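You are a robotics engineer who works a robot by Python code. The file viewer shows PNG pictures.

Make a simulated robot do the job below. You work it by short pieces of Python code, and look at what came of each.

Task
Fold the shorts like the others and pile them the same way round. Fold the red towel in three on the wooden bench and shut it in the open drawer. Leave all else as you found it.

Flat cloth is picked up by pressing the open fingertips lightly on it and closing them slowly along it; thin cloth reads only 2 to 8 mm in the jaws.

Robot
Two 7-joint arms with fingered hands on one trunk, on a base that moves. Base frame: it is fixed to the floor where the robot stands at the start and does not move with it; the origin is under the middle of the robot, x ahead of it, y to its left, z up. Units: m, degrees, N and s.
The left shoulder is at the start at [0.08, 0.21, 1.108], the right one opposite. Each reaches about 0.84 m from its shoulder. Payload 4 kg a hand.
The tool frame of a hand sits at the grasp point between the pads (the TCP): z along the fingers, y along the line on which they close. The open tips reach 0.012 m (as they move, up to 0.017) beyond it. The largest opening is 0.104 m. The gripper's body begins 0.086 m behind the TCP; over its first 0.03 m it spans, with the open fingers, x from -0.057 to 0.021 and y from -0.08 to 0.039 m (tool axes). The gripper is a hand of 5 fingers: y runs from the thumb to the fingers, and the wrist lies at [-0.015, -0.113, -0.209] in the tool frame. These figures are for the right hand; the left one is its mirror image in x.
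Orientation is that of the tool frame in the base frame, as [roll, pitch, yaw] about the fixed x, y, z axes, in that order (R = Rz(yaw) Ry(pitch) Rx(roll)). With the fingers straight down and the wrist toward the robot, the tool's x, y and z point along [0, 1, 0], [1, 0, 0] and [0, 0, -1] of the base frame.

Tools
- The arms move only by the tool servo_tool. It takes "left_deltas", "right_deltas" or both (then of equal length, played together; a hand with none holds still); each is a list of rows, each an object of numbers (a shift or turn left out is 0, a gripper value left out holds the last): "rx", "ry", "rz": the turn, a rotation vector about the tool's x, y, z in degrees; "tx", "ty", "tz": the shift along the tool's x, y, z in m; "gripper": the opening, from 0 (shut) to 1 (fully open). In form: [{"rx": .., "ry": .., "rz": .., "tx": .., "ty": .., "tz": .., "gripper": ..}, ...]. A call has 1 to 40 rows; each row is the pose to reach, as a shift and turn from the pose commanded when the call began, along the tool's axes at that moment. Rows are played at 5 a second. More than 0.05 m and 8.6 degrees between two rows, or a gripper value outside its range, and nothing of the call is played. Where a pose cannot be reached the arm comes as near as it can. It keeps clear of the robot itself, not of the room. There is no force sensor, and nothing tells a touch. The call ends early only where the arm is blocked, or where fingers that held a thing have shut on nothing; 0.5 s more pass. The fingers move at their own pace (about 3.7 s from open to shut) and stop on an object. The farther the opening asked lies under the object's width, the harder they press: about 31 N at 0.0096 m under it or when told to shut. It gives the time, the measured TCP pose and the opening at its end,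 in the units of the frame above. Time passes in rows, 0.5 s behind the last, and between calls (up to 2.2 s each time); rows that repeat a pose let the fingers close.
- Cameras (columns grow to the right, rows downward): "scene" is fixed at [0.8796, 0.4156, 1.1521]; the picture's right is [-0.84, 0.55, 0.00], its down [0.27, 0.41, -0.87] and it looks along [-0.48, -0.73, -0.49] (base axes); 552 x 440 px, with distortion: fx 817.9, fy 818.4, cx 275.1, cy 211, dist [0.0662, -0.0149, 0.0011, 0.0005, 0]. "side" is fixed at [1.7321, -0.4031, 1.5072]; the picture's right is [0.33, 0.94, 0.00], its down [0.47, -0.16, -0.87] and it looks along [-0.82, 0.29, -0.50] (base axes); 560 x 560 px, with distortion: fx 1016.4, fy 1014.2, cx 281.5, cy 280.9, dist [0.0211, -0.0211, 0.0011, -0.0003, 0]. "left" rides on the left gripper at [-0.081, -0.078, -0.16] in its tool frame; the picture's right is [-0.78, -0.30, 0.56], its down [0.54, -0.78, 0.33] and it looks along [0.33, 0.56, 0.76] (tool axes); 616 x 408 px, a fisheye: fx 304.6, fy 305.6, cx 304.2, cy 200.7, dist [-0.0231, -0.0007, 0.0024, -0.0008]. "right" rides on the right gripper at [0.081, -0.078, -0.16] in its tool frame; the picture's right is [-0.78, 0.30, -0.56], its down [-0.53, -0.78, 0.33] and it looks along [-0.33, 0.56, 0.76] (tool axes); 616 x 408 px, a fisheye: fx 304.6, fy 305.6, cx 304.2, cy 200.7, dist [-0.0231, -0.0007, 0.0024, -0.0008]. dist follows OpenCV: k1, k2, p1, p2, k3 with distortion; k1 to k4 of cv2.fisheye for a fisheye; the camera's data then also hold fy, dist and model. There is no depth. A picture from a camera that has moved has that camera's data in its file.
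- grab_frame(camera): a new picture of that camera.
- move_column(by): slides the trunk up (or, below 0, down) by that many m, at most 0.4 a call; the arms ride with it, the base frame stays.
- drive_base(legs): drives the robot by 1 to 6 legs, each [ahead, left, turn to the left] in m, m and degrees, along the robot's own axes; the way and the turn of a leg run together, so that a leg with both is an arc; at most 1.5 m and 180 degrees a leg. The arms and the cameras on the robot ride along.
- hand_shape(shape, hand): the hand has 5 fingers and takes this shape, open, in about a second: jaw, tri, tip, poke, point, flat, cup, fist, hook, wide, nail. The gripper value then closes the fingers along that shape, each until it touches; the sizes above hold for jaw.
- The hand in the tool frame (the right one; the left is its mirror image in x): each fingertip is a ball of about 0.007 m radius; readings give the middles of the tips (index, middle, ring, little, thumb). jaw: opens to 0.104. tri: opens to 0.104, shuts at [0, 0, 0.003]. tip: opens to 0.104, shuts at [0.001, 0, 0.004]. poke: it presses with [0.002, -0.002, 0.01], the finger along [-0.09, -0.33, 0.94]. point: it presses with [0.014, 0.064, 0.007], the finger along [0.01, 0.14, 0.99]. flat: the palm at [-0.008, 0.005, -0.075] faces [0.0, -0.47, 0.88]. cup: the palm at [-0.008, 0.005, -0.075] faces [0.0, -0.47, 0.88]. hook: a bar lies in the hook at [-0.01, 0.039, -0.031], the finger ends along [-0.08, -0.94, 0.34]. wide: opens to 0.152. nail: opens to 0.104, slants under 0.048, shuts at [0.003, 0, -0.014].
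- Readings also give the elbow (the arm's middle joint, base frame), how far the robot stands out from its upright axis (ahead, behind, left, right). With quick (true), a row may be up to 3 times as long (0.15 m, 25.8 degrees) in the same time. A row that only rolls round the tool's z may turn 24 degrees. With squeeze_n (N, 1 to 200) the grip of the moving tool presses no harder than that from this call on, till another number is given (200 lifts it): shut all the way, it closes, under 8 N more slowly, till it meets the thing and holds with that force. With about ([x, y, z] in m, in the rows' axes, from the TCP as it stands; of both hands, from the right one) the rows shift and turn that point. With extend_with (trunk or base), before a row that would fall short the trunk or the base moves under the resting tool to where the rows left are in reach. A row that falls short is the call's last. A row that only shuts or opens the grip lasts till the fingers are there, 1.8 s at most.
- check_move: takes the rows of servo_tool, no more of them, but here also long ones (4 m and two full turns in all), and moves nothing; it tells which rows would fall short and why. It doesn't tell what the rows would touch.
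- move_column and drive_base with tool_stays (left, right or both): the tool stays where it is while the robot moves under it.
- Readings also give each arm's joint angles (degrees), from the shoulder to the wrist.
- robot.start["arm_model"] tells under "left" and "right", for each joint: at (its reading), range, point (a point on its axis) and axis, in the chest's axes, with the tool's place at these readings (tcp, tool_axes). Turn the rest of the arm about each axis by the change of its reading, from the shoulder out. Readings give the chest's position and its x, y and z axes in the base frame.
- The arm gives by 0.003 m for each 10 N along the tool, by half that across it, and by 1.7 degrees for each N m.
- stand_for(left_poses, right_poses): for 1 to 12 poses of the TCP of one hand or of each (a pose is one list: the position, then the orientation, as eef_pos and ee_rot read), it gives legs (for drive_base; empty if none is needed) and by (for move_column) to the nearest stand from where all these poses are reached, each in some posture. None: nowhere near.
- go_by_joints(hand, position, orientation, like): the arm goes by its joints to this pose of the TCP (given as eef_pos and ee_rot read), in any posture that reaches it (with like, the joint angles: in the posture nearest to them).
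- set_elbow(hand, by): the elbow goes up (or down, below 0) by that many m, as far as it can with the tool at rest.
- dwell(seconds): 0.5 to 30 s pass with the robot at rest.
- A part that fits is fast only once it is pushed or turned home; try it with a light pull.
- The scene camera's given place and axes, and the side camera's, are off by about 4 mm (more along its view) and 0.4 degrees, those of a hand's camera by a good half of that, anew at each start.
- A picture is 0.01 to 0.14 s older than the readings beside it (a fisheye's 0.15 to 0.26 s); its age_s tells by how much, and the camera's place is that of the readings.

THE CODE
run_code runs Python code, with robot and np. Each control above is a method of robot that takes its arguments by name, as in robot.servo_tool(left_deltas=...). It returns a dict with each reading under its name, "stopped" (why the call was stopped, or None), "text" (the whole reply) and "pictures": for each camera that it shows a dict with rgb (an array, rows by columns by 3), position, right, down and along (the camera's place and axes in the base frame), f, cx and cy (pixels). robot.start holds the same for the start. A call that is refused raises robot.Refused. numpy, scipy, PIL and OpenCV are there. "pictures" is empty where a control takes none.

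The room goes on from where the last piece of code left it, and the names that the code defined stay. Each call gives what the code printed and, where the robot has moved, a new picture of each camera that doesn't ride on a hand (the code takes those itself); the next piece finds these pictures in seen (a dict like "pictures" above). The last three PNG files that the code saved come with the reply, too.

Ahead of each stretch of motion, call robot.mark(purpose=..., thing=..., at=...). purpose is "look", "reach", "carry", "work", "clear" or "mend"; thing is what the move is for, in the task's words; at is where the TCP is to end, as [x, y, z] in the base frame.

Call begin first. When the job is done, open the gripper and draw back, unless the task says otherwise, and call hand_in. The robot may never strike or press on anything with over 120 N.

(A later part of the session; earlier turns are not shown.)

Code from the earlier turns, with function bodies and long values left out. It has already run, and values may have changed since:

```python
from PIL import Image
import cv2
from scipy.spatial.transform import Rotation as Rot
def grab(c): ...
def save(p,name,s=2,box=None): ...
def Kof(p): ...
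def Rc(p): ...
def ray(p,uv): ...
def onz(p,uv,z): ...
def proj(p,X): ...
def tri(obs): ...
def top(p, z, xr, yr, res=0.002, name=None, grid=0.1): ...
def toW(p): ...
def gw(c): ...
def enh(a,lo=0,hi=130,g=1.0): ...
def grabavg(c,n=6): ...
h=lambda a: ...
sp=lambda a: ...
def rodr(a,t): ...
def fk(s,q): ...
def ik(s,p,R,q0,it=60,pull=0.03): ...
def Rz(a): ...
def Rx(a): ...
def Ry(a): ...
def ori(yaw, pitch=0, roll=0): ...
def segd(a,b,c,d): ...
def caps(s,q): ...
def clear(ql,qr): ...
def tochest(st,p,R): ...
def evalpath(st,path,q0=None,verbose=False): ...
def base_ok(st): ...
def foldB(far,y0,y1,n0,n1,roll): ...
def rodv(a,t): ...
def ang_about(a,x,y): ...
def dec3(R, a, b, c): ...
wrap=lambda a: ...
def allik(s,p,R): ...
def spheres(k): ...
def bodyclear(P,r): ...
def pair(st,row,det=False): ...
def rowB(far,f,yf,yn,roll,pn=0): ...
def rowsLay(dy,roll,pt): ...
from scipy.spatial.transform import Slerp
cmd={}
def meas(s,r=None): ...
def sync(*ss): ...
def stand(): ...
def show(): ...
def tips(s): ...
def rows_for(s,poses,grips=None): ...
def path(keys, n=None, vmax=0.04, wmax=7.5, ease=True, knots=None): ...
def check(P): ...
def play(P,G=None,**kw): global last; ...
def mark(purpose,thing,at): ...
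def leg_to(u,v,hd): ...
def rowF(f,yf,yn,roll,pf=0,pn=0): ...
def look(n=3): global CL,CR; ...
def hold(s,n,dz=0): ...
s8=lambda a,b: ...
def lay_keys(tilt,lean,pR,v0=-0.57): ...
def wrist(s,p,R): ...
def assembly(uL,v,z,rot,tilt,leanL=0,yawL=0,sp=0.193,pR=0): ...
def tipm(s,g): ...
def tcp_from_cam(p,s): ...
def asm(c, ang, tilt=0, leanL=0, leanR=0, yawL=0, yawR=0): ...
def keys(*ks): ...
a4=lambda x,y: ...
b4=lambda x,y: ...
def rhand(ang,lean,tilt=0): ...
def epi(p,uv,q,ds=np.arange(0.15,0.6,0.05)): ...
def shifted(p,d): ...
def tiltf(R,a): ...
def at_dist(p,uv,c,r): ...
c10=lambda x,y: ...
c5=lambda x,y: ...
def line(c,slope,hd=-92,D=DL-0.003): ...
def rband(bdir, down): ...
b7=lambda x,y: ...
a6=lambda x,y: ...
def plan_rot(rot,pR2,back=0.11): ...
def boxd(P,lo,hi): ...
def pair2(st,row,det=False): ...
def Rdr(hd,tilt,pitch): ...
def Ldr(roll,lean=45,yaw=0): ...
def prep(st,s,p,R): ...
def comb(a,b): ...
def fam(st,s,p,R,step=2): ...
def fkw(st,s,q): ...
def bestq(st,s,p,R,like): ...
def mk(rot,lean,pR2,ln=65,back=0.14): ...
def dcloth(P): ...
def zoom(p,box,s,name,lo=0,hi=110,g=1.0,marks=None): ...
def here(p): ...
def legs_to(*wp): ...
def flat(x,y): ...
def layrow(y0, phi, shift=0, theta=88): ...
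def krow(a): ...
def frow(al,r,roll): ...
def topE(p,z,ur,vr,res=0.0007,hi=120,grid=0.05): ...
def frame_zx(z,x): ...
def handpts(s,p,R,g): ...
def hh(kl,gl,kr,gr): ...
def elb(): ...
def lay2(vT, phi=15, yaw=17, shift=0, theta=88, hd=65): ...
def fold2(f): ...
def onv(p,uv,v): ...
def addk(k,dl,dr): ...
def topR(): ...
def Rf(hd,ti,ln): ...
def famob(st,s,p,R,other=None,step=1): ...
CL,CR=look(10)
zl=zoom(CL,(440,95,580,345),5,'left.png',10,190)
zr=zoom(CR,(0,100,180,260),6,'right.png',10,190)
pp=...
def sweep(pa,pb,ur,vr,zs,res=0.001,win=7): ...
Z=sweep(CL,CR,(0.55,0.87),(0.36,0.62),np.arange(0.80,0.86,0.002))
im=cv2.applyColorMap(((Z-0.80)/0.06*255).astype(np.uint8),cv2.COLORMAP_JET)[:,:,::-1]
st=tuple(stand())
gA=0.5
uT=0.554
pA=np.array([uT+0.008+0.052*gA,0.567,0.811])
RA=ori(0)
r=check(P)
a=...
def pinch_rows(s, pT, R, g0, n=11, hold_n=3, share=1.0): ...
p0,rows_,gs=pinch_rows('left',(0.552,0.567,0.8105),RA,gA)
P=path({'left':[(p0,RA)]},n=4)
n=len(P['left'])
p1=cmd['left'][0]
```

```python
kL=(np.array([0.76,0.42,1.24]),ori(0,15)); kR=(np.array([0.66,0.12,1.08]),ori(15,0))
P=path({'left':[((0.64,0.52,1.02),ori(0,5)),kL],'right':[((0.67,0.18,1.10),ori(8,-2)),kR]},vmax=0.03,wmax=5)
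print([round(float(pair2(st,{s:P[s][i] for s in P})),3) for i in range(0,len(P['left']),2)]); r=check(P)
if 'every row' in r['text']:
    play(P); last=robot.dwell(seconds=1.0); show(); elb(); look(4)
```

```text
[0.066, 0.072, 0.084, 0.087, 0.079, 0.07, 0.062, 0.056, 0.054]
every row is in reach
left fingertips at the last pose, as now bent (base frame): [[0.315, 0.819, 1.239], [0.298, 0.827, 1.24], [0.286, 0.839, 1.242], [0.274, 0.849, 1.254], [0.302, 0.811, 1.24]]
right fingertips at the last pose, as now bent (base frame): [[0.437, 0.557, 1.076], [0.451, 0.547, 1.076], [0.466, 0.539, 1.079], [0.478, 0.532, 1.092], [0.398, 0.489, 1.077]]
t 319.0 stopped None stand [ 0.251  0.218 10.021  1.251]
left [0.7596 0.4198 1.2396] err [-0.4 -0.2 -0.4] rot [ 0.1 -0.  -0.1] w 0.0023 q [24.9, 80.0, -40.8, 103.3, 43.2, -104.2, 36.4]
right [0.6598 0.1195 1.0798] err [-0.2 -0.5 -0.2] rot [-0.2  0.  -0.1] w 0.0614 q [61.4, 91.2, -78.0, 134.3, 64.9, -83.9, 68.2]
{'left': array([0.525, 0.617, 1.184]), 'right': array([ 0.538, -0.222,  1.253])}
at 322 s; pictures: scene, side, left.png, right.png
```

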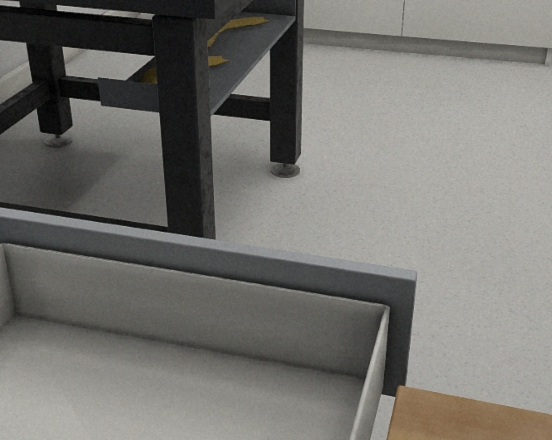

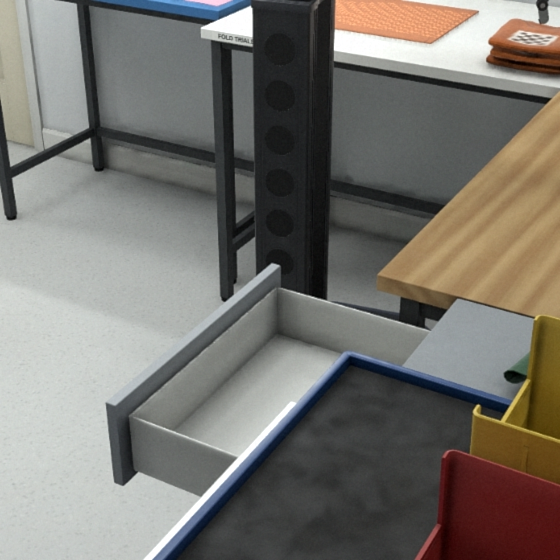

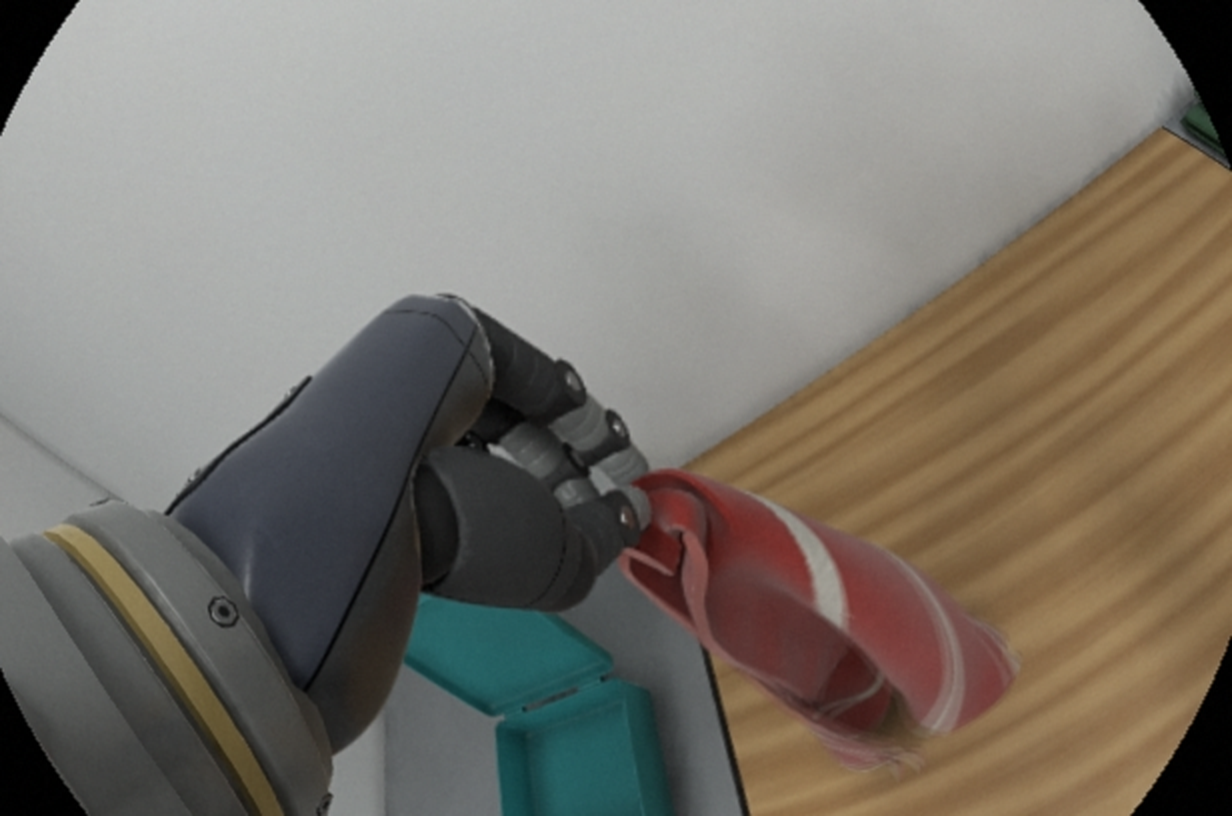

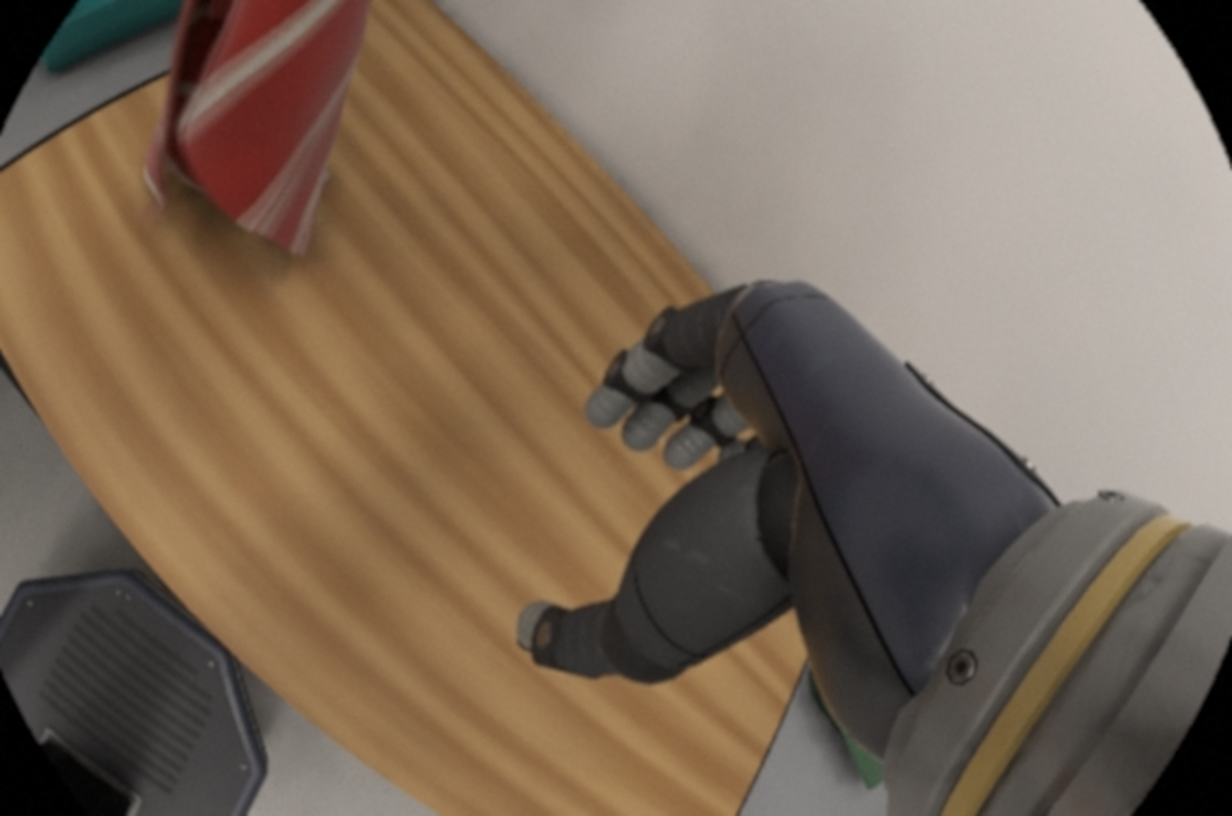

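```python
last=robot.dwell(seconds=3.0); CL,CR=look(3)
zl=zoom(CL,(290,220,530,400),5,'left.png',10,190)
zr=zoom(CR,(50,0,210,150),6,'right.png',10,190); print(CL['position'],CR['position'],last['left_width'])
```

```text
[0.64204899 0.33951596 1.3735    ] [0.56418311 0.17768827 1.2409    ] 0.0023
at 328 s; pictures: scene, side, left.png, right.png
```

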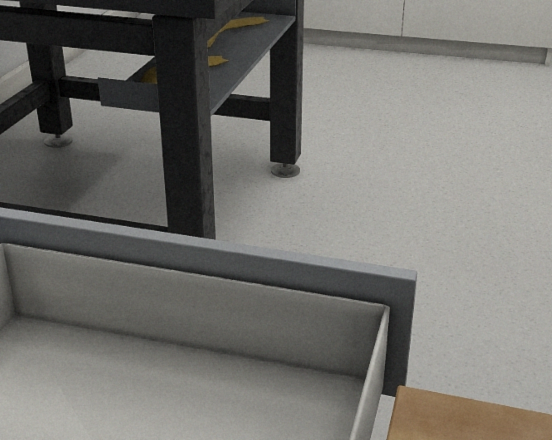

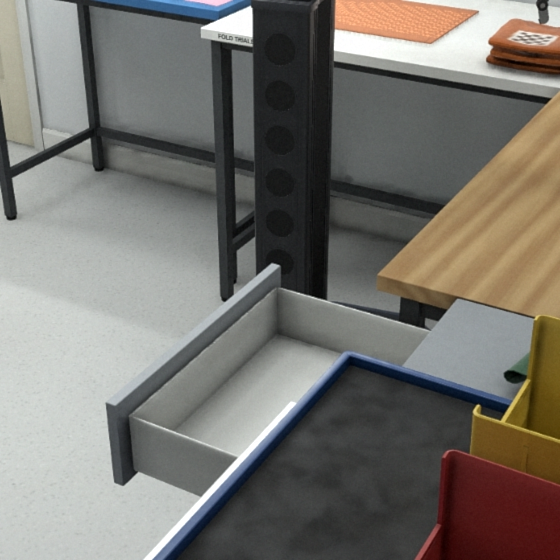

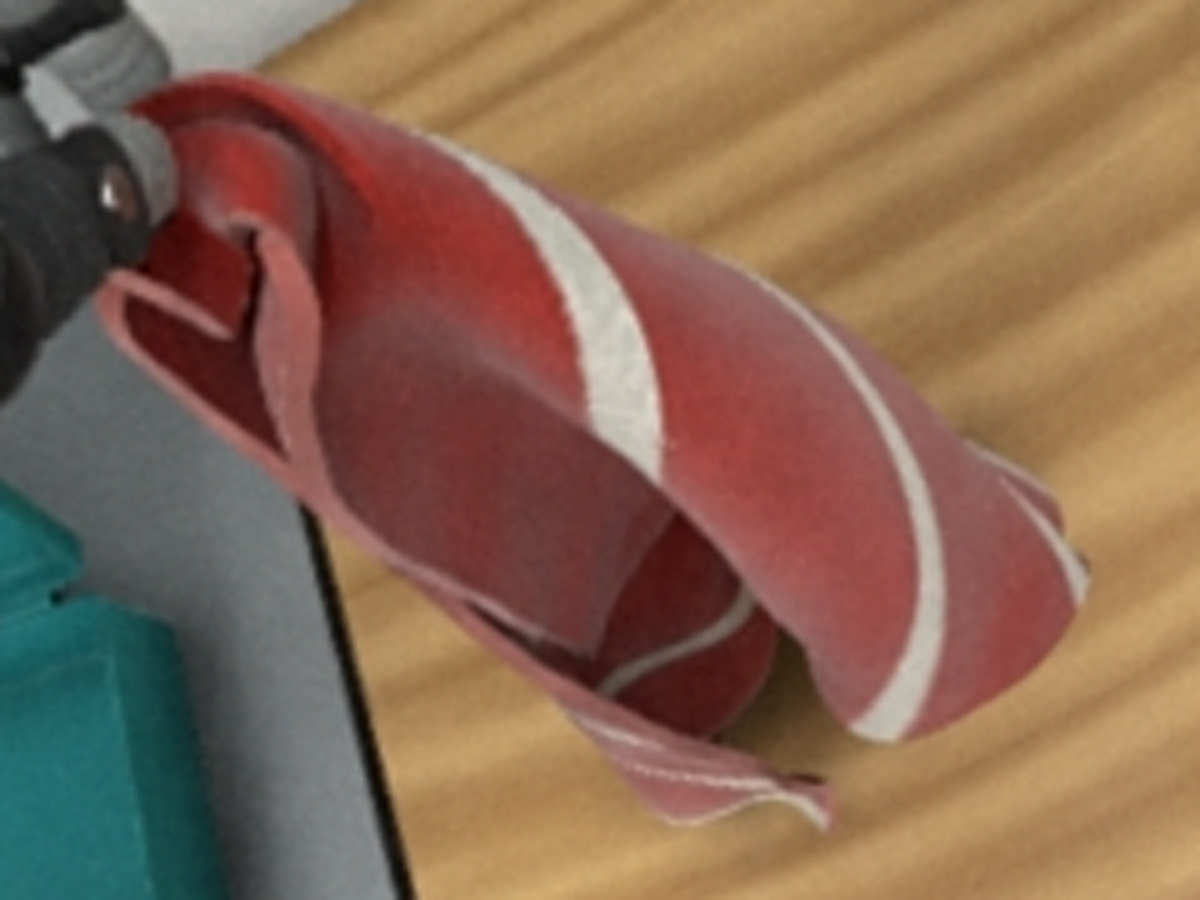

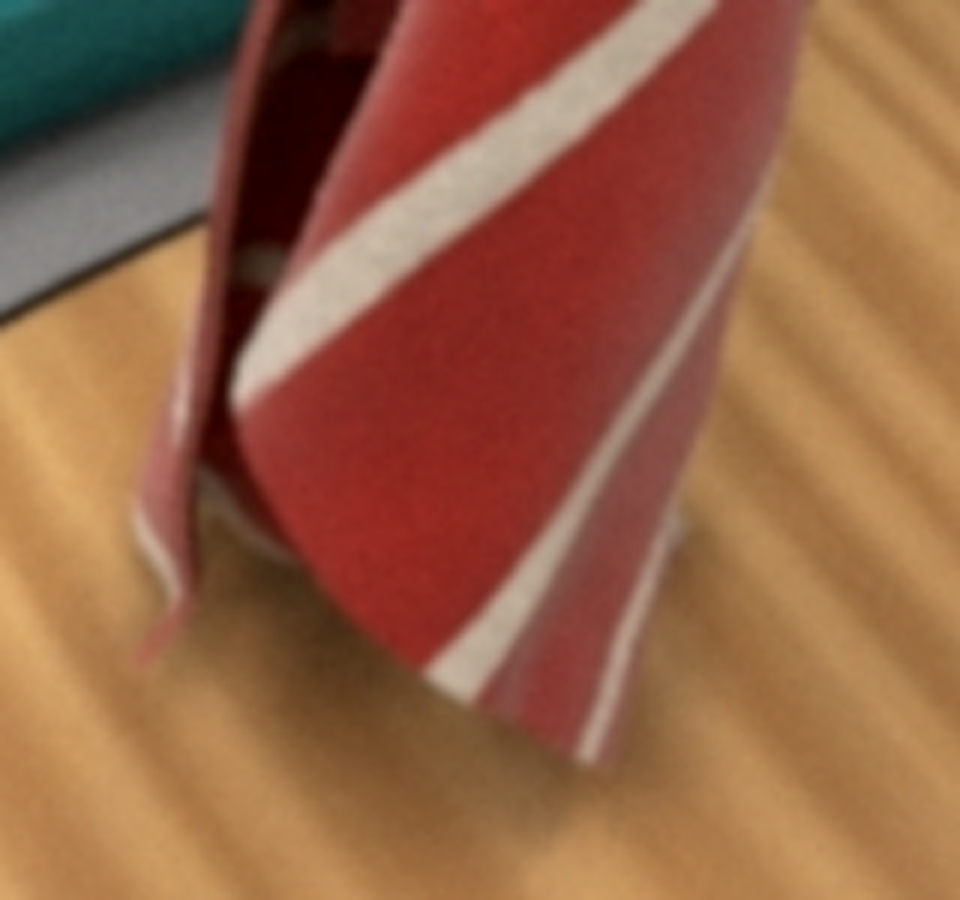

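```python
pp={'B':((595,655),(335,50)),'s1':((655,482),(238,395)),'s2':((875,735),(450,690)),'s3':((1080,600),(590,760)),'D':((825,828),(178,600)),'Dk':((685,822),(138,515))}
for k,(a,b_) in pp.items(): print(k,tri([(CL,zl(*a)),(CR,zr(*b_))]))
pL=meas('left')[0]
for r_ in (0.2,0.24,0.28): print(r_,at_dist(CL,zl(595,655),pL,r_))
print(at_dist(CL,zl(235,335),pL,0.05))
```

```text
B (array([0.7414, 0.4494, 1.0005]), [0.0011, 0.0011])
s1 (array([0.7635, 0.4406, 0.9209]), [0.0424, 0.0424])
s2 (array([0.7301, 0.3942, 0.8467]), [0.0251, 0.0251])
s3 (array([0.7218, 0.3227, 0.9086]), [0.0155, 0.0155])
D (array([0.6906, 0.4295, 0.8745]), [0.0051, 0.0051])
Dk (array([0.7124, 0.4838, 0.8387]), [0.0001, 0.0001])
0.2 [array([0.641, 0.338, 1.378]), array([0.731, 0.437, 1.042])]
0.24 [array([0.63 , 0.326, 1.419]), array([0.742, 0.448, 1.002])]
0.28 [array([0.619, 0.315, 1.458]), array([0.752, 0.46 , 0.963])]
[array([0.718, 0.398, 1.257]), array([0.761, 0.431, 1.191])]
at 328 s; pictures: none, as the robot has not moved
```

```python
pp={'s2':((875,735),(238,395)),'s3':((1080,600),(450,690)),'tip':((830,790),(140,660)),'tip2':((825,828),(140,660))}
for k,(a,b_) in pp.items(): print(k,tri([(CL,zl(*a)),(CR,zr(*b_))]))
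def shake(hd,down=10,roll=0):
    z=Rz(hd)@np.array([np.cos(np.radians(down)),0,-np.sin(np.radians(down))]); R=frame_zx(z,(0,0,1)); return R@Rot.from_euler('z',roll,degrees=True).as_matrix()
for pLn in [(0.88,0.28,1.36),(0.85,0.2,1.36),(0.9,0.35,1.36)]:
    D_=np.array(pLn)+[-0.06,0.03,-0.39]
    for hd in (20,40,60):
        Rr_=shake(hd,20)
        print(pLn,hd,pair2(st,{'left':(pLn,ori(0,25)),'right':(D_,Rr_)},True),pair2(st,{'left':(pLn,ori(0,25)),'right':(D_-0.14*Rr_[:,2],Rr_)}).round(3))
```

```text
s2 (array([0.6936, 0.3944, 0.9734]), [0.0013, 0.0013])
s3 (array([0.7066, 0.3328, 0.9354]), [0.0007, 0.0007])
tip (array([0.6941, 0.434 , 0.8463]), [0.0069, 0.0069])
tip2 (array([0.6885, 0.4376, 0.8445]), [0.0003, 0.0003])
(0.88, 0.28, 1.36) 20 (np.float64(0.075), np.float64(0.145), np.float64(0.492), np.float64(0.454), array([-49.,  95.,  34.,  63., -50., -80.,  -8.]), array([-74.,  29.,  45.,  74., -89., -63., 153.])) 0.087
(0.88, 0.28, 1.36) 40 (np.float64(0.095), np.float64(0.103), np.float64(0.492), np.float64(0.401), array([-42.,  91.,  20.,  63., -38., -86.,  -2.]), array([  3.,  16., -49.,  89., -54., -61., 147.])) 0.099
(0.88, 0.28, 1.36) 60 (np.float64(0.108), np.float64(0.109), np.float64(0.492), np.float64(0.38), array([-38.,  90.,  13.,  63., -31., -88.,   2.]), array([ 42.,  29., -89.,  94., -32., -42., 143.])) 0.104
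(0.85, 0.2, 1.36) 20 (np.float64(0.088), np.float64(0.175), np.float64(0.498), np.float64(0.385), array([-16., 101., -48.,  61.,  24., -93.,  43.]), array([-85.,  12.,  51.,  93., -77., -66., 149.])) 0.089
(0.85, 0.2, 1.36) 40 (np.float64(0.091), np.float64(0.091), np.float64(0.498), np.float64(0.341), array([-45.,  90.,   6.,  61., -34., -90.,  12.]), array([  67.,   14., -108.,  103.,  -51.,  -57.,  146.])) 0.019
(0.85, 0.2, 1.36) 60 (np.float64(0.094), np.float64(0.123), np.float64(0.498), np.float64(0.331), array([-45.,  90.,   6.,  61., -34., -90.,  12.]), array([  75.,   32., -113.,  106.,  -30.,  -36.,  142.])) 0.066
(0.9, 0.35, 1.36) 20 (np.float64(0.069), np.float64(0.081), np.float64(0.493), np.float64(0.515), array([-12.,  90., -13.,  62.,   4., -90.,  13.]), array([ -23.,   78., -124.,   54.,   33.,  -94., -155.])) 0.091
(0.9, 0.35, 1.36) 40 (np.float64(0.113), np.float64(0.125), np.float64(0.493), np.float64(0.458), array([-36.,  93.,  28.,  62., -36., -84., -11.]), array([-69.,  29.,  42.,  73., -78., -43., 141.])) 0.098
(0.9, 0.35, 1.36) 60 (np.float64(0.112), np.float64(0.126), np.float64(0.493), np.float64(0.428), array([-36.,  93.,  28.,  62., -36., -84., -11.]), array([  9.,  25., -56.,  82., -36., -41., 138.])) 0.111
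at 328 s; pictures: none, as the robot has not moved
```

```python
kL=(np.array([0.90,0.33,1.37]),ori(0,15)); Dx=np.array([0.83,0.35,0.975]); Rr_=shake(55,15); kR=(Dx-0.16*Rr_[:,2],Rr_)
sl=Slerp([0,1],Rot.from_matrix([cmd['right'][1],Rr_]))
P=path({'left':[((0.82,0.385,1.33),ori(0,15)),kL],'right':[((0.70,0.14,1.04),sl(0.5).as_matrix()),kR]},vmax=0.025,wmax=6)
print([round(float(pair2(st,{s:P[s][i] for s in P})),3) for i in range(0,len(P['left']),2)]); r=check(P)
if 'every row' in r['text']:
    mark('reach','red towel (second corner)',Dx)
    play(P,{'right':0.7}); last=robot.dwell(seconds=3.0); show(); elb(); look(3)
```

```text
[0.053, 0.047, 0.043, 0.045, 0.05, 0.06, 0.077, 0.09, 0.09]
every row is in reach
left fingertips at the last pose, as now bent (base frame): [[0.481, 0.844, 1.368], [0.462, 0.852, 1.37], [0.45, 0.861, 1.371], [0.438, 0.872, 1.383], [0.466, 0.836, 1.37]]
right fingertips at the last pose, as now bent (base frame): [[0.452, 0.663, 1.021], [0.452, 0.659, 1.005], [0.454, 0.651, 0.989], [0.456, 0.635, 0.979], [0.374, 0.652, 1.016]]
t 334.8 stopped None stand [ 0.251  0.218 10.021  1.252]
left [0.9002 0.329  1.3694] err [ 0.2 -1.  -0.6] rot [ 0.1 -0.  -0.1] w 0.0023 q [-3.2, 107.3, -43.8, 46.2, 39.4, -89.3, 25.8]
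right [0.7412 0.2226 1.0165] err [-0.1 -0.8  0.1] rot [0.1 0.1 0.1] w 0.0716 q [100.3, 24.8, -136.1, 119.0, -41.1, -40.8, 139.7]
{'left': array([0.58 , 0.486, 1.327]), 'right': array([ 0.351, -0.114,  0.986])}
at 337 s; pictures: scene, side, left.png, right.png
```

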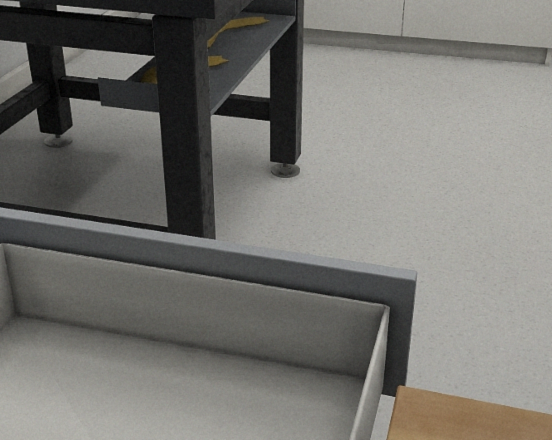

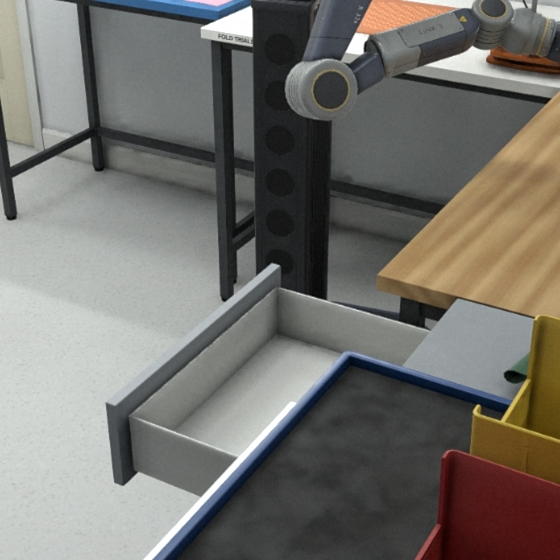

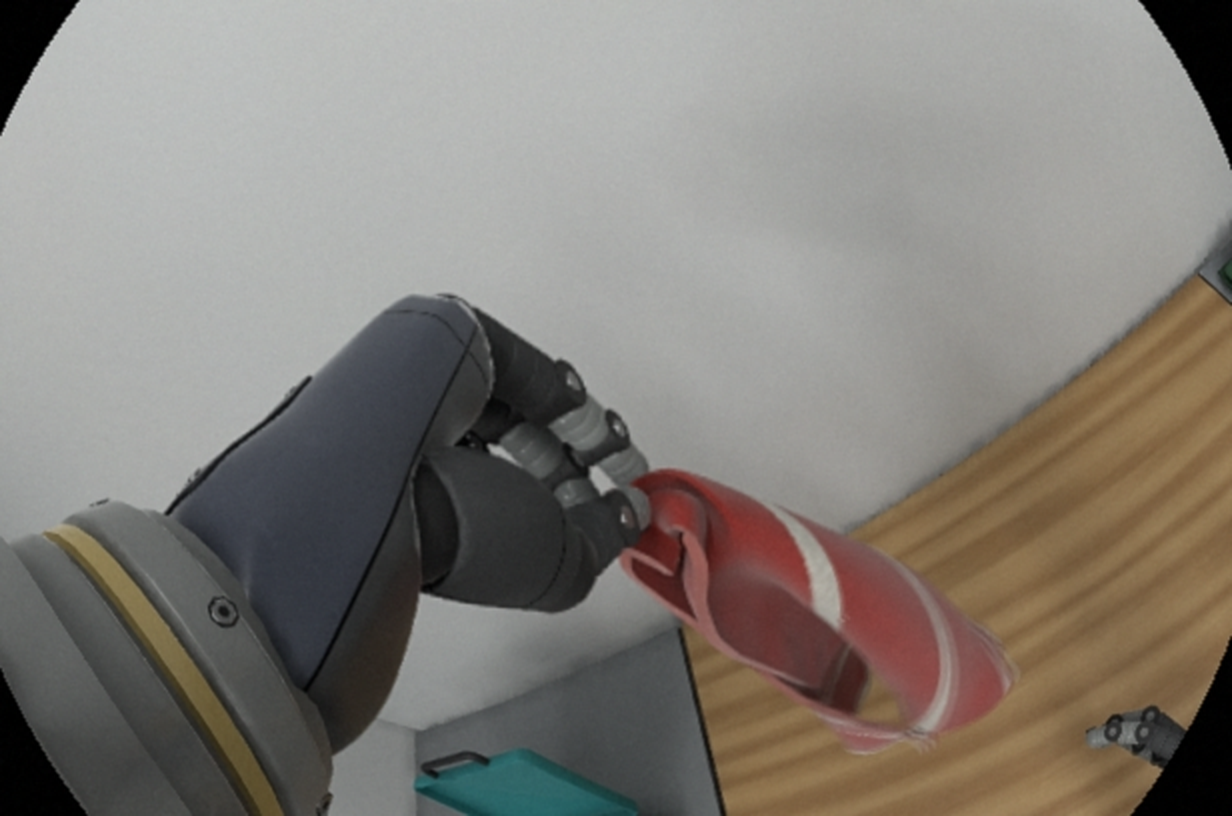

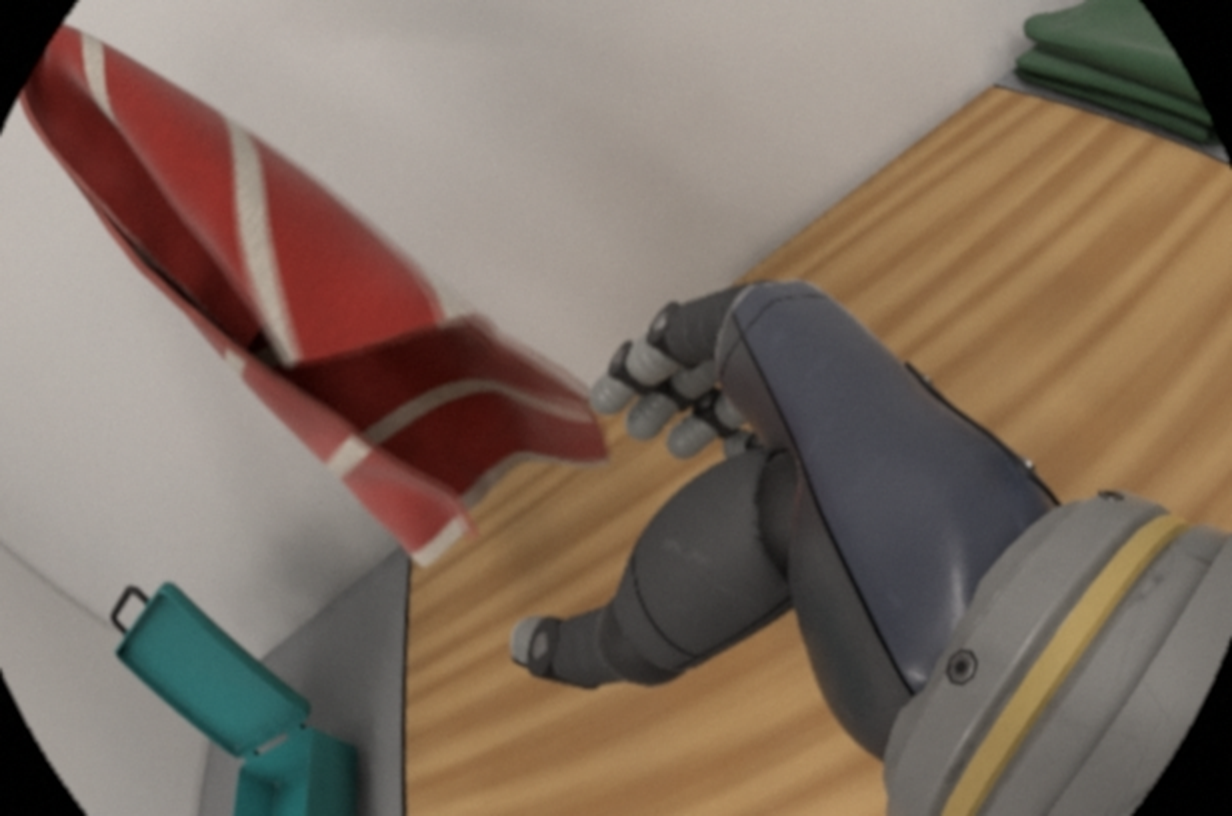

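```python
last=robot.dwell(seconds=2.0); CL,CR=look(3)
zl=zoom(CL,(380,300,520,400),8,'left.png',10,190)
zr=zoom(CR,(100,140,320,300),5,'right.png',10,170)
```

```text
at 340 s; pictures: scene, side, left.png, right.png
```

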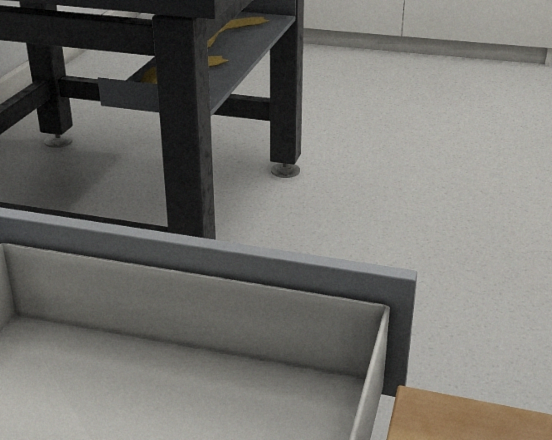

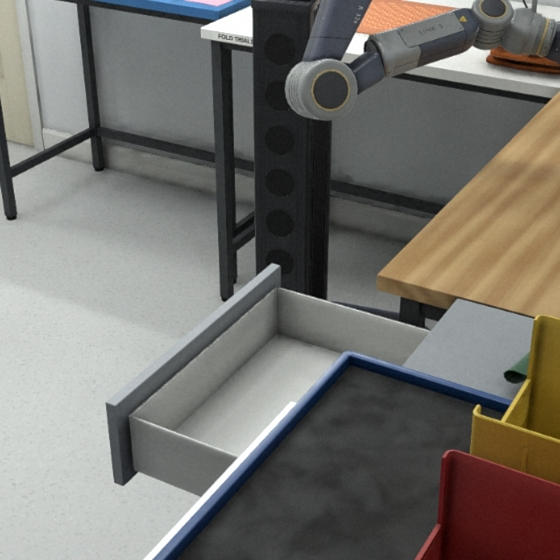

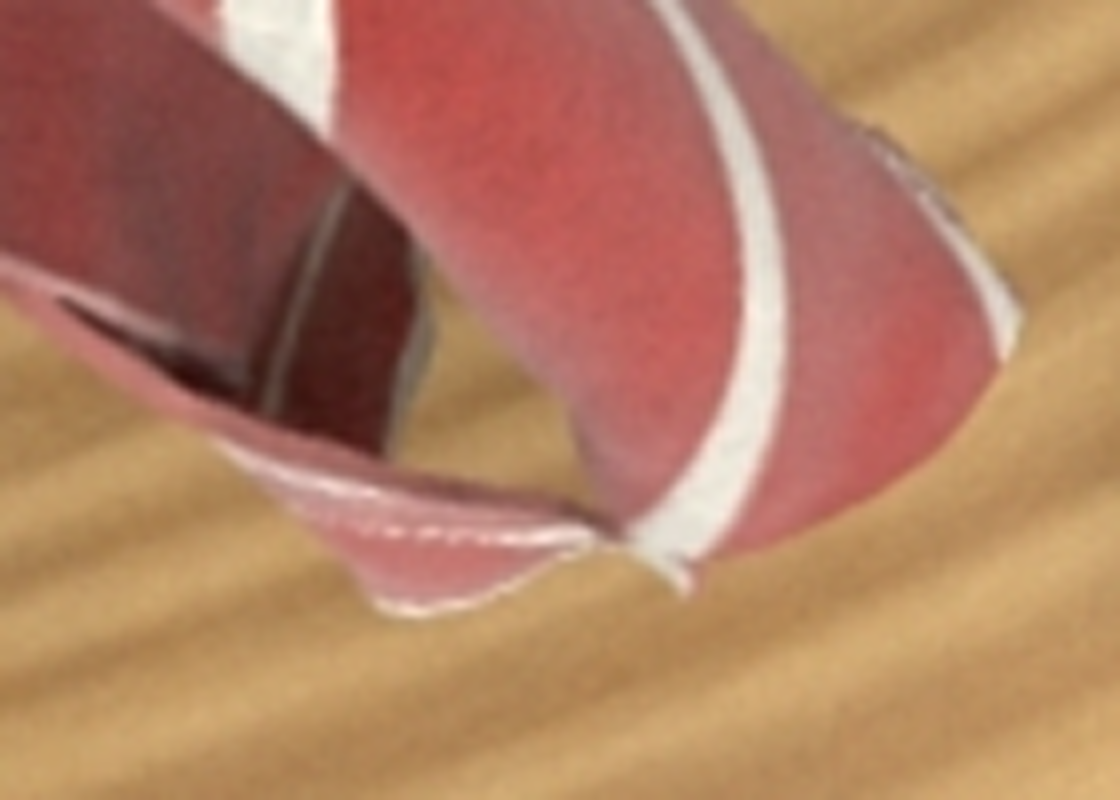

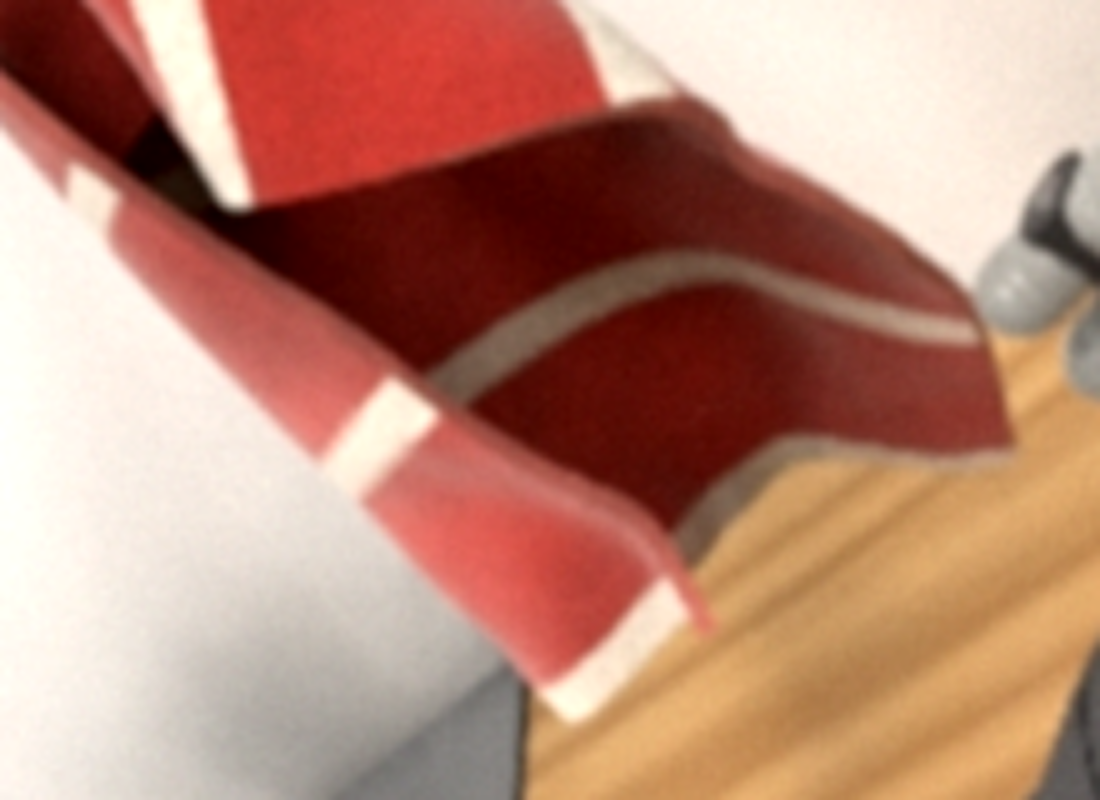

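```python
pp={'D':((695,592),(708,632)),'Dw':((625,550),(675,600)),'s5':((595,535),(415,397)),'Dk':((385,607),(572,712)),'s4':((375,492),(95,180)),'s2':((655,555),(232,207)),'s3':((1010,350),(645,100))}
X={}
for k,(a,b_) in pp.items(): X[k],e=tri([(CL,zl(*a)),(CR,zr(*b_))]); print(k,X[k],e,(Rr_.T@(X[k]-cmd['right'][0])).round(3))
print(np.linalg.norm(X['D']-meas('left')[0]))
```

```text
D [0.8404 0.3216 0.97  ] [0.0008, 0.0008] [-0.009  0.025  0.145]
Dw [0.8564 0.3315 0.9711] [0.0017, 0.0017] [-0.004  0.032  0.161]
s5 [0.85   0.3239 1.0512] [0.0006, 0.0006] [0.071 0.031 0.131]
Dk [0.8704 0.3889 0.9538] [0.0017, 0.0017] [-0.006  0.011  0.219]
s4 [0.8606 0.3402 1.1288] [0.001, 0.001] [0.151 0.031 0.129]
s2 [0.8343 0.3067 1.1068] [0.0007, 0.0007] [0.119 0.028 0.094]
s3 [0.8421 0.2428 1.0654] [0.0015, 0.0015] [0.066 0.071 0.058]
0.40392172866218845
at 340 s; pictures: none, as the robot has not moved
```

```python
pr,Rr=cmd['right']; pg=pr+Rr@np.array([0.022,0.029,0.168])
P=path({'right':[(pr+Rr@np.array([0.012,0.024,0.09]),Rr),(pg,Rr)]},vmax=0.025); r=check(P)
if 'every row' in r['text']:
    mark('reach','red towel (second corner)',pg)
    play(P,{'right':0.58}); show(); look(2)
```

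```text
every row is in reach
right fingertips at the last pose, as now bent (base frame): [[0.468, 0.834, 0.999], [0.469, 0.829, 0.983], [0.47, 0.822, 0.967], [0.473, 0.805, 0.957], [0.381, 0.822, 0.994]]
t 343.0 stopped None stand [ 0.251  0.218 10.021  1.251]
left [0.8999 0.3304 1.3695] err [-0.1  0.4 -0.5] rot [ 0.1 -0.  -0.1] w 0.0023 q [-3.2, 107.3, -43.8, 46.4, 39.4, -89.5, 25.8]
right [0.861  0.3438 0.9938] err [-0.4 -0.6 -0.4] rot [0.  0.2 0.2] w 0.0594 q [104.8, -29.7, -110.5, 85.2, -22.7, -17.8, 75.8]
at 343 s; pictures: scene, side, left.png, right.png
```

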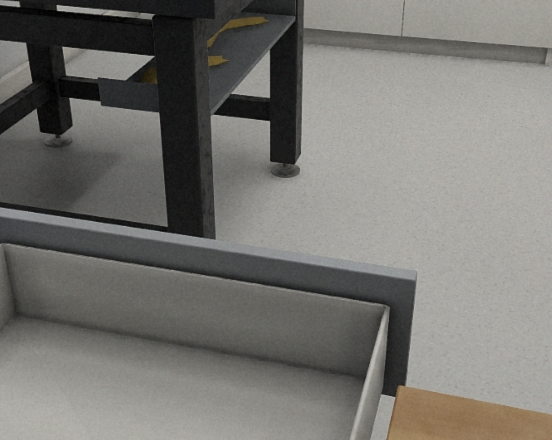

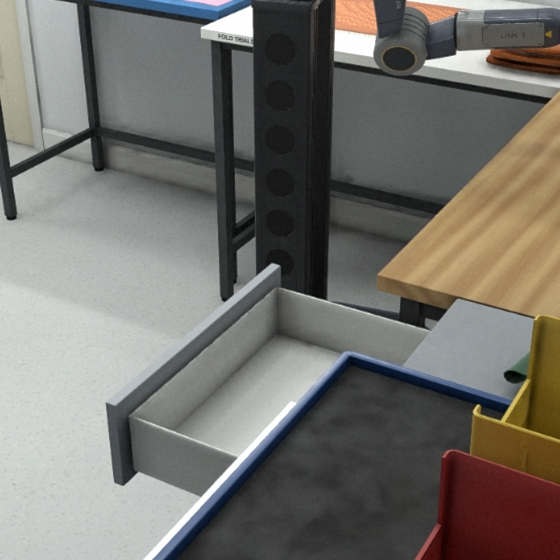

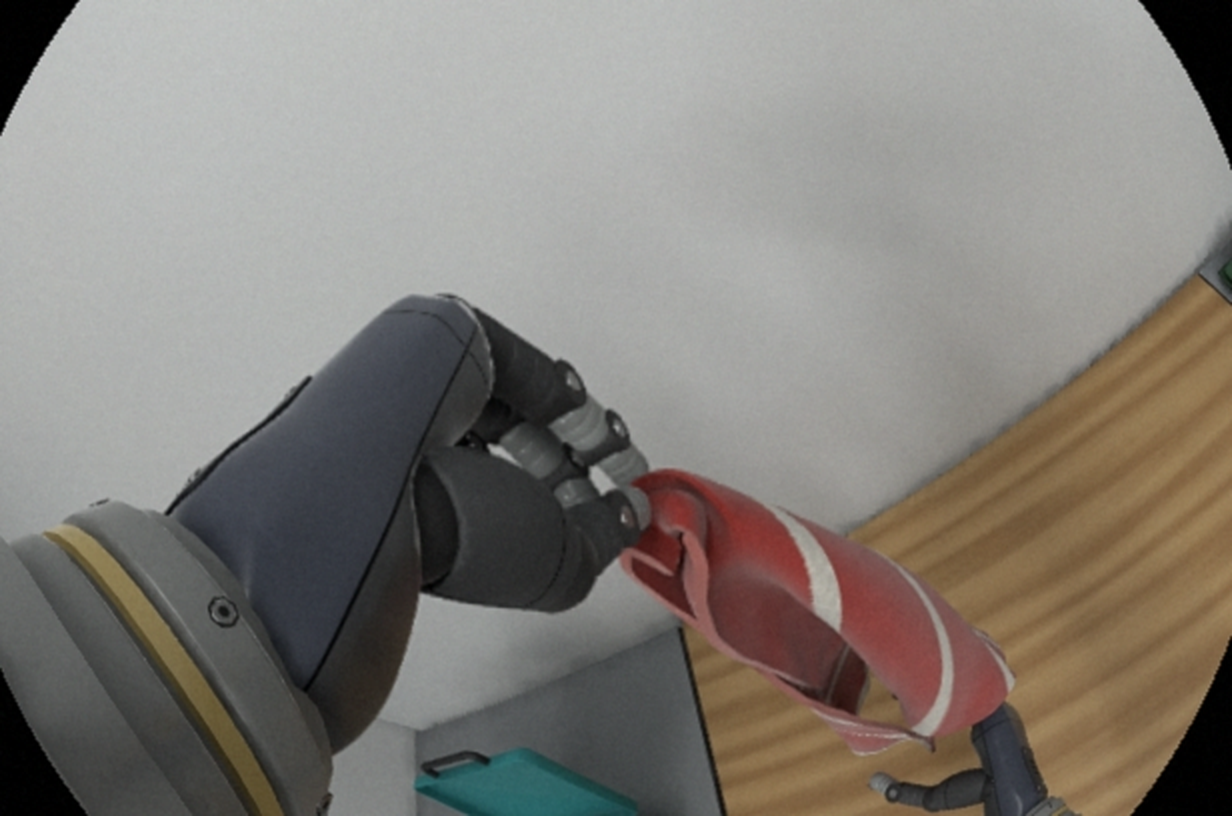

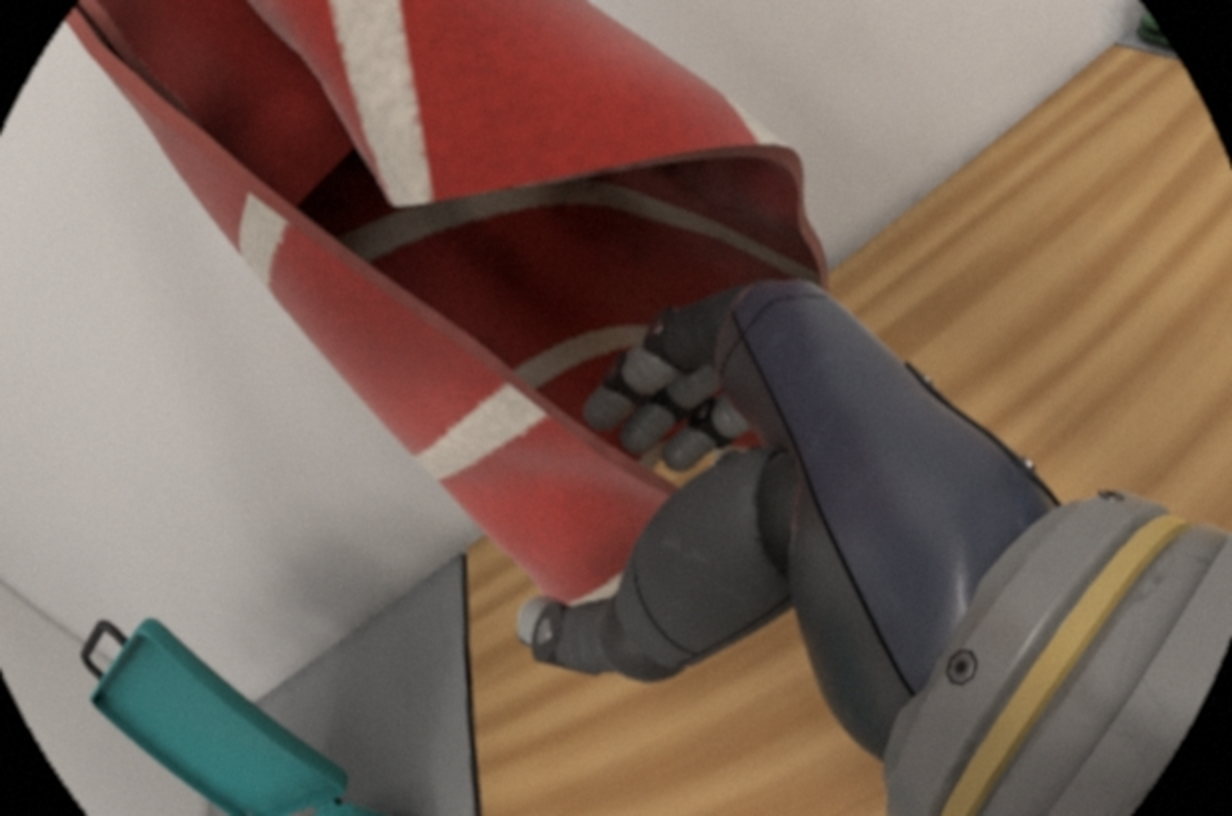

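```python
P={'right':hold('right',13)}
play(P,{'right':list(np.linspace(0.52,0,10))+[0]*3}); show()
SPT=0.368
res=[]
def layT(vc,f,dirn,Lh,Lp,Rh,Rp,u0=0.60):
    v0=vc-dirn*0.14; v=v0+dirn*0.255*f; z=0.825+0.255*(1-f)
    return {'left':(np.array([u0+SPT,v,z]),ori(Lh,Lp)),'right':(np.array([u0,v,z]),ori(Rh,Rp))}
for s2 in [tuple(stand())]+[(u_,v_,h_,1.25) for u_,v_ in ((0.25,0.22),(0.32,0.22),(0.3,0.28)) for h_ in (0,-15,-30)]:
    for vc in (0.05,0.13,0.21,0.29):
        for dirn in (1,-1):
            best=(-1,)
            for Lh,Lp in ((0,25),(25,25),(0,10)):
                for Rh in (-30,-55):
                    sc=1
                    for f in (0,1,0.5):
                        sc=min(sc,pair2(s2,layT(vc,f,dirn,Lh,Lp,Rh,0)))
                        if sc<0: break
                    if sc>best[0]: best=(round(float(sc),3),Lh,Lp,Rh)
            res.append((best,tuple(np.round(s2,2).tolist()),vc,dirn))
res.sort(key=lambda x:-x[0][0])
for r in res[:14]: print(r)
print([r for r in res if r[1][2]==10.02][:3])
```

```text
t 348.5 stopped None stand [ 0.251  0.218 10.021  1.251]
left [0.8998 0.3303 1.3693] err [-0.2  0.3 -0.7] rot [ 0.1 -0.  -0.1] w 0.0023 q [-3.2, 107.3, -43.8, 46.4, 39.4, -89.5, 25.8]
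right [0.8609 0.3439 0.994 ] err [-0.5 -0.5 -0.2] rot [0.  0.2 0.2] w 0.0036 q [104.8, -29.7, -110.5, 85.2, -22.7, -17.8, 75.8]
((0.09, 0, 10, -30), (0.25, 0.22, -30.0, 1.25), 0.13, 1)
((0.084, 0, 25, -30), (0.3, 0.28, -30.0, 1.25), 0.13, 1)
((0.071, 0, 10, -30), (0.3, 0.28, -30.0, 1.25), 0.21, 1)
((0.07, 0, 10, -30), (0.32, 0.22, -30.0, 1.25), 0.05, 1)
((0.066, 0, 10, -30), (0.25, 0.22, -30.0, 1.25), 0.21, 1)
((0.065, 0, 10, -30), (0.32, 0.22, -30.0, 1.25), 0.13, 1)
((0.056, 0, 10, -30), (0.25, 0.22, -15.0, 1.25), 0.21, 1)
((0.054, 0, 25, -30), (0.25, 0.22, -15.0, 1.25), 0.13, 1)
((0.053, 0, 25, -30), (0.25, 0.22, -30.0, 1.25), 0.05, 1)
((0.051, 0, 25, -30), (0.32, 0.22, -15.0, 1.25), 0.21, 1)
((0.048, 0, 25, -30), (0.25, 0.22, 0.0, 1.25), 0.21, 1)
((0.048, 0, 10, -30), (0.25, 0.22, -15.0, 1.25), 0.29, 1)
((0.046, 0, 25, -30), (0.25, 0.22, 0.0, 1.25), 0.29, 1)
((0.045, 0, 10, -30), (0.3, 0.28, -15.0, 1.25), 0.29, 1)
[((0.034, 0, 25, -30), (0.25, 0.22, 10.02, 1.25), 0.29, 1), ((-0.001, 25, 25, -55), (0.25, 0.22, 10.02, 1.25), 0.13, -1), ((-0.011, 0, 10, -55), (0.25, 0.22, 10.02, 1.25), 0.05, -1)]
at 349 s; pictures: scene, side
```

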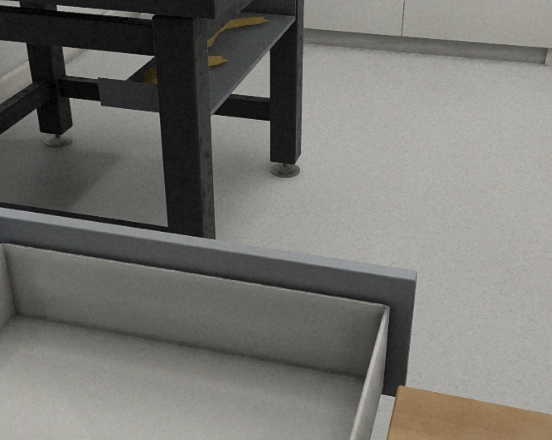

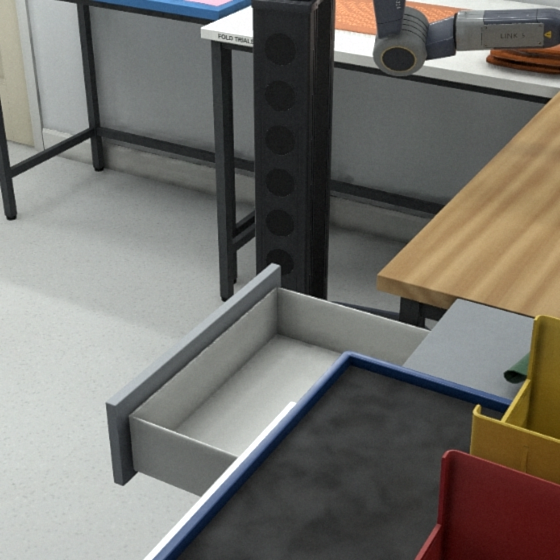

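```python
stT=(0.25,0.22,-30); st=tuple(stand()); dR=Rz(st[2]-stT[2]); sT=(*stT,st[3])
for Rh in (-40,-50,-60): print(Rh,[round(float(pair2(sT,layT(0.13,f,1,5,15,Rh,0))),3) for f in (0,0.5,1)])
k=layT(0.13,0,1,5,15,-45,0)
kS={s:(here(k[s][0]+[0,-0.01,0.03]),dR@k[s][1]) for s in k}; print(kS['left'][0],kS['right'][0])
pl,Rl=cmd['left']; pr,Rr=cmd['right']; d0=pr-pl; d1=kS['right'][0]-kS['left'][0]
ax=np.cross(d0,d1); an=np.arctan2(np.linalg.norm(ax),d0@d1); ax/=np.linalg.norm(ax)
sR=Slerp([0,1],Rot.from_matrix([Rr,kS['right'][1]])); sL=Slerp([0,1],Rot.from_matrix([Rl,kS['left'][1]]))
ks=[]
for f in (0.25,0.5,0.75,1):
    fl=f**1.5; p_=pl+(kS['left'][0]-pl)*fl; d=Rot.from_rotvec(ax*an*f).apply(d0); d*=(0.362 if f<1 else SPT)/np.linalg.norm(d)
    ks.append({'left':(p_,sL(f).as_matrix()),'right':(p_+d,sR(f).as_matrix())}); print(ks[-1]['left'][0].round(3),ks[-1]['right'][0].round(3),pair2(st,ks[-1]))
P=path(keys(*ks),vmax=0.03,wmax=5); print(len(P['left']),max(np.linalg.norm(a[0]-b_[0]) for a,b_ in zip(P['left'],P['right']))); r=check(P)
```

```text
-40 [0.072, 0.101, 0.102]
-50 [0.069, 0.09, 0.092]
-60 [0.057, 0.082, 0.077]
[0.95560854 0.49594309 1.11      ] [0.67379267 0.25929184 1.11      ]
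[0.907 0.351 1.338] [0.771 0.277 1.01 ] 0.08911826092082334
[0.92  0.389 1.278] [0.703 0.238 1.03 ] 0.07484704415411988
[0.936 0.438 1.201] [0.67  0.231 1.068] 0.07494624716708495
[0.956 0.496 1.11 ] [0.674 0.259 1.11 ] 0.06056441944700504
18 0.37588172896602834
every row is in reach
left fingertips at the last pose, as now bent (base frame): [[0.405, 1.016, 1.108], [0.386, 1.009, 1.109], [0.371, 1.006, 1.111], [0.355, 1.006, 1.124], [0.401, 1.0, 1.11]]
right fingertips at the last pose, as now bent (base frame): [[0.339, 0.649, 1.107], [0.355, 0.634, 1.106], [0.36, 0.617, 1.11], [0.371, 0.606, 1.122], [0.341, 0.636, 1.111]]
at 352 s; pictures: scene, side
```

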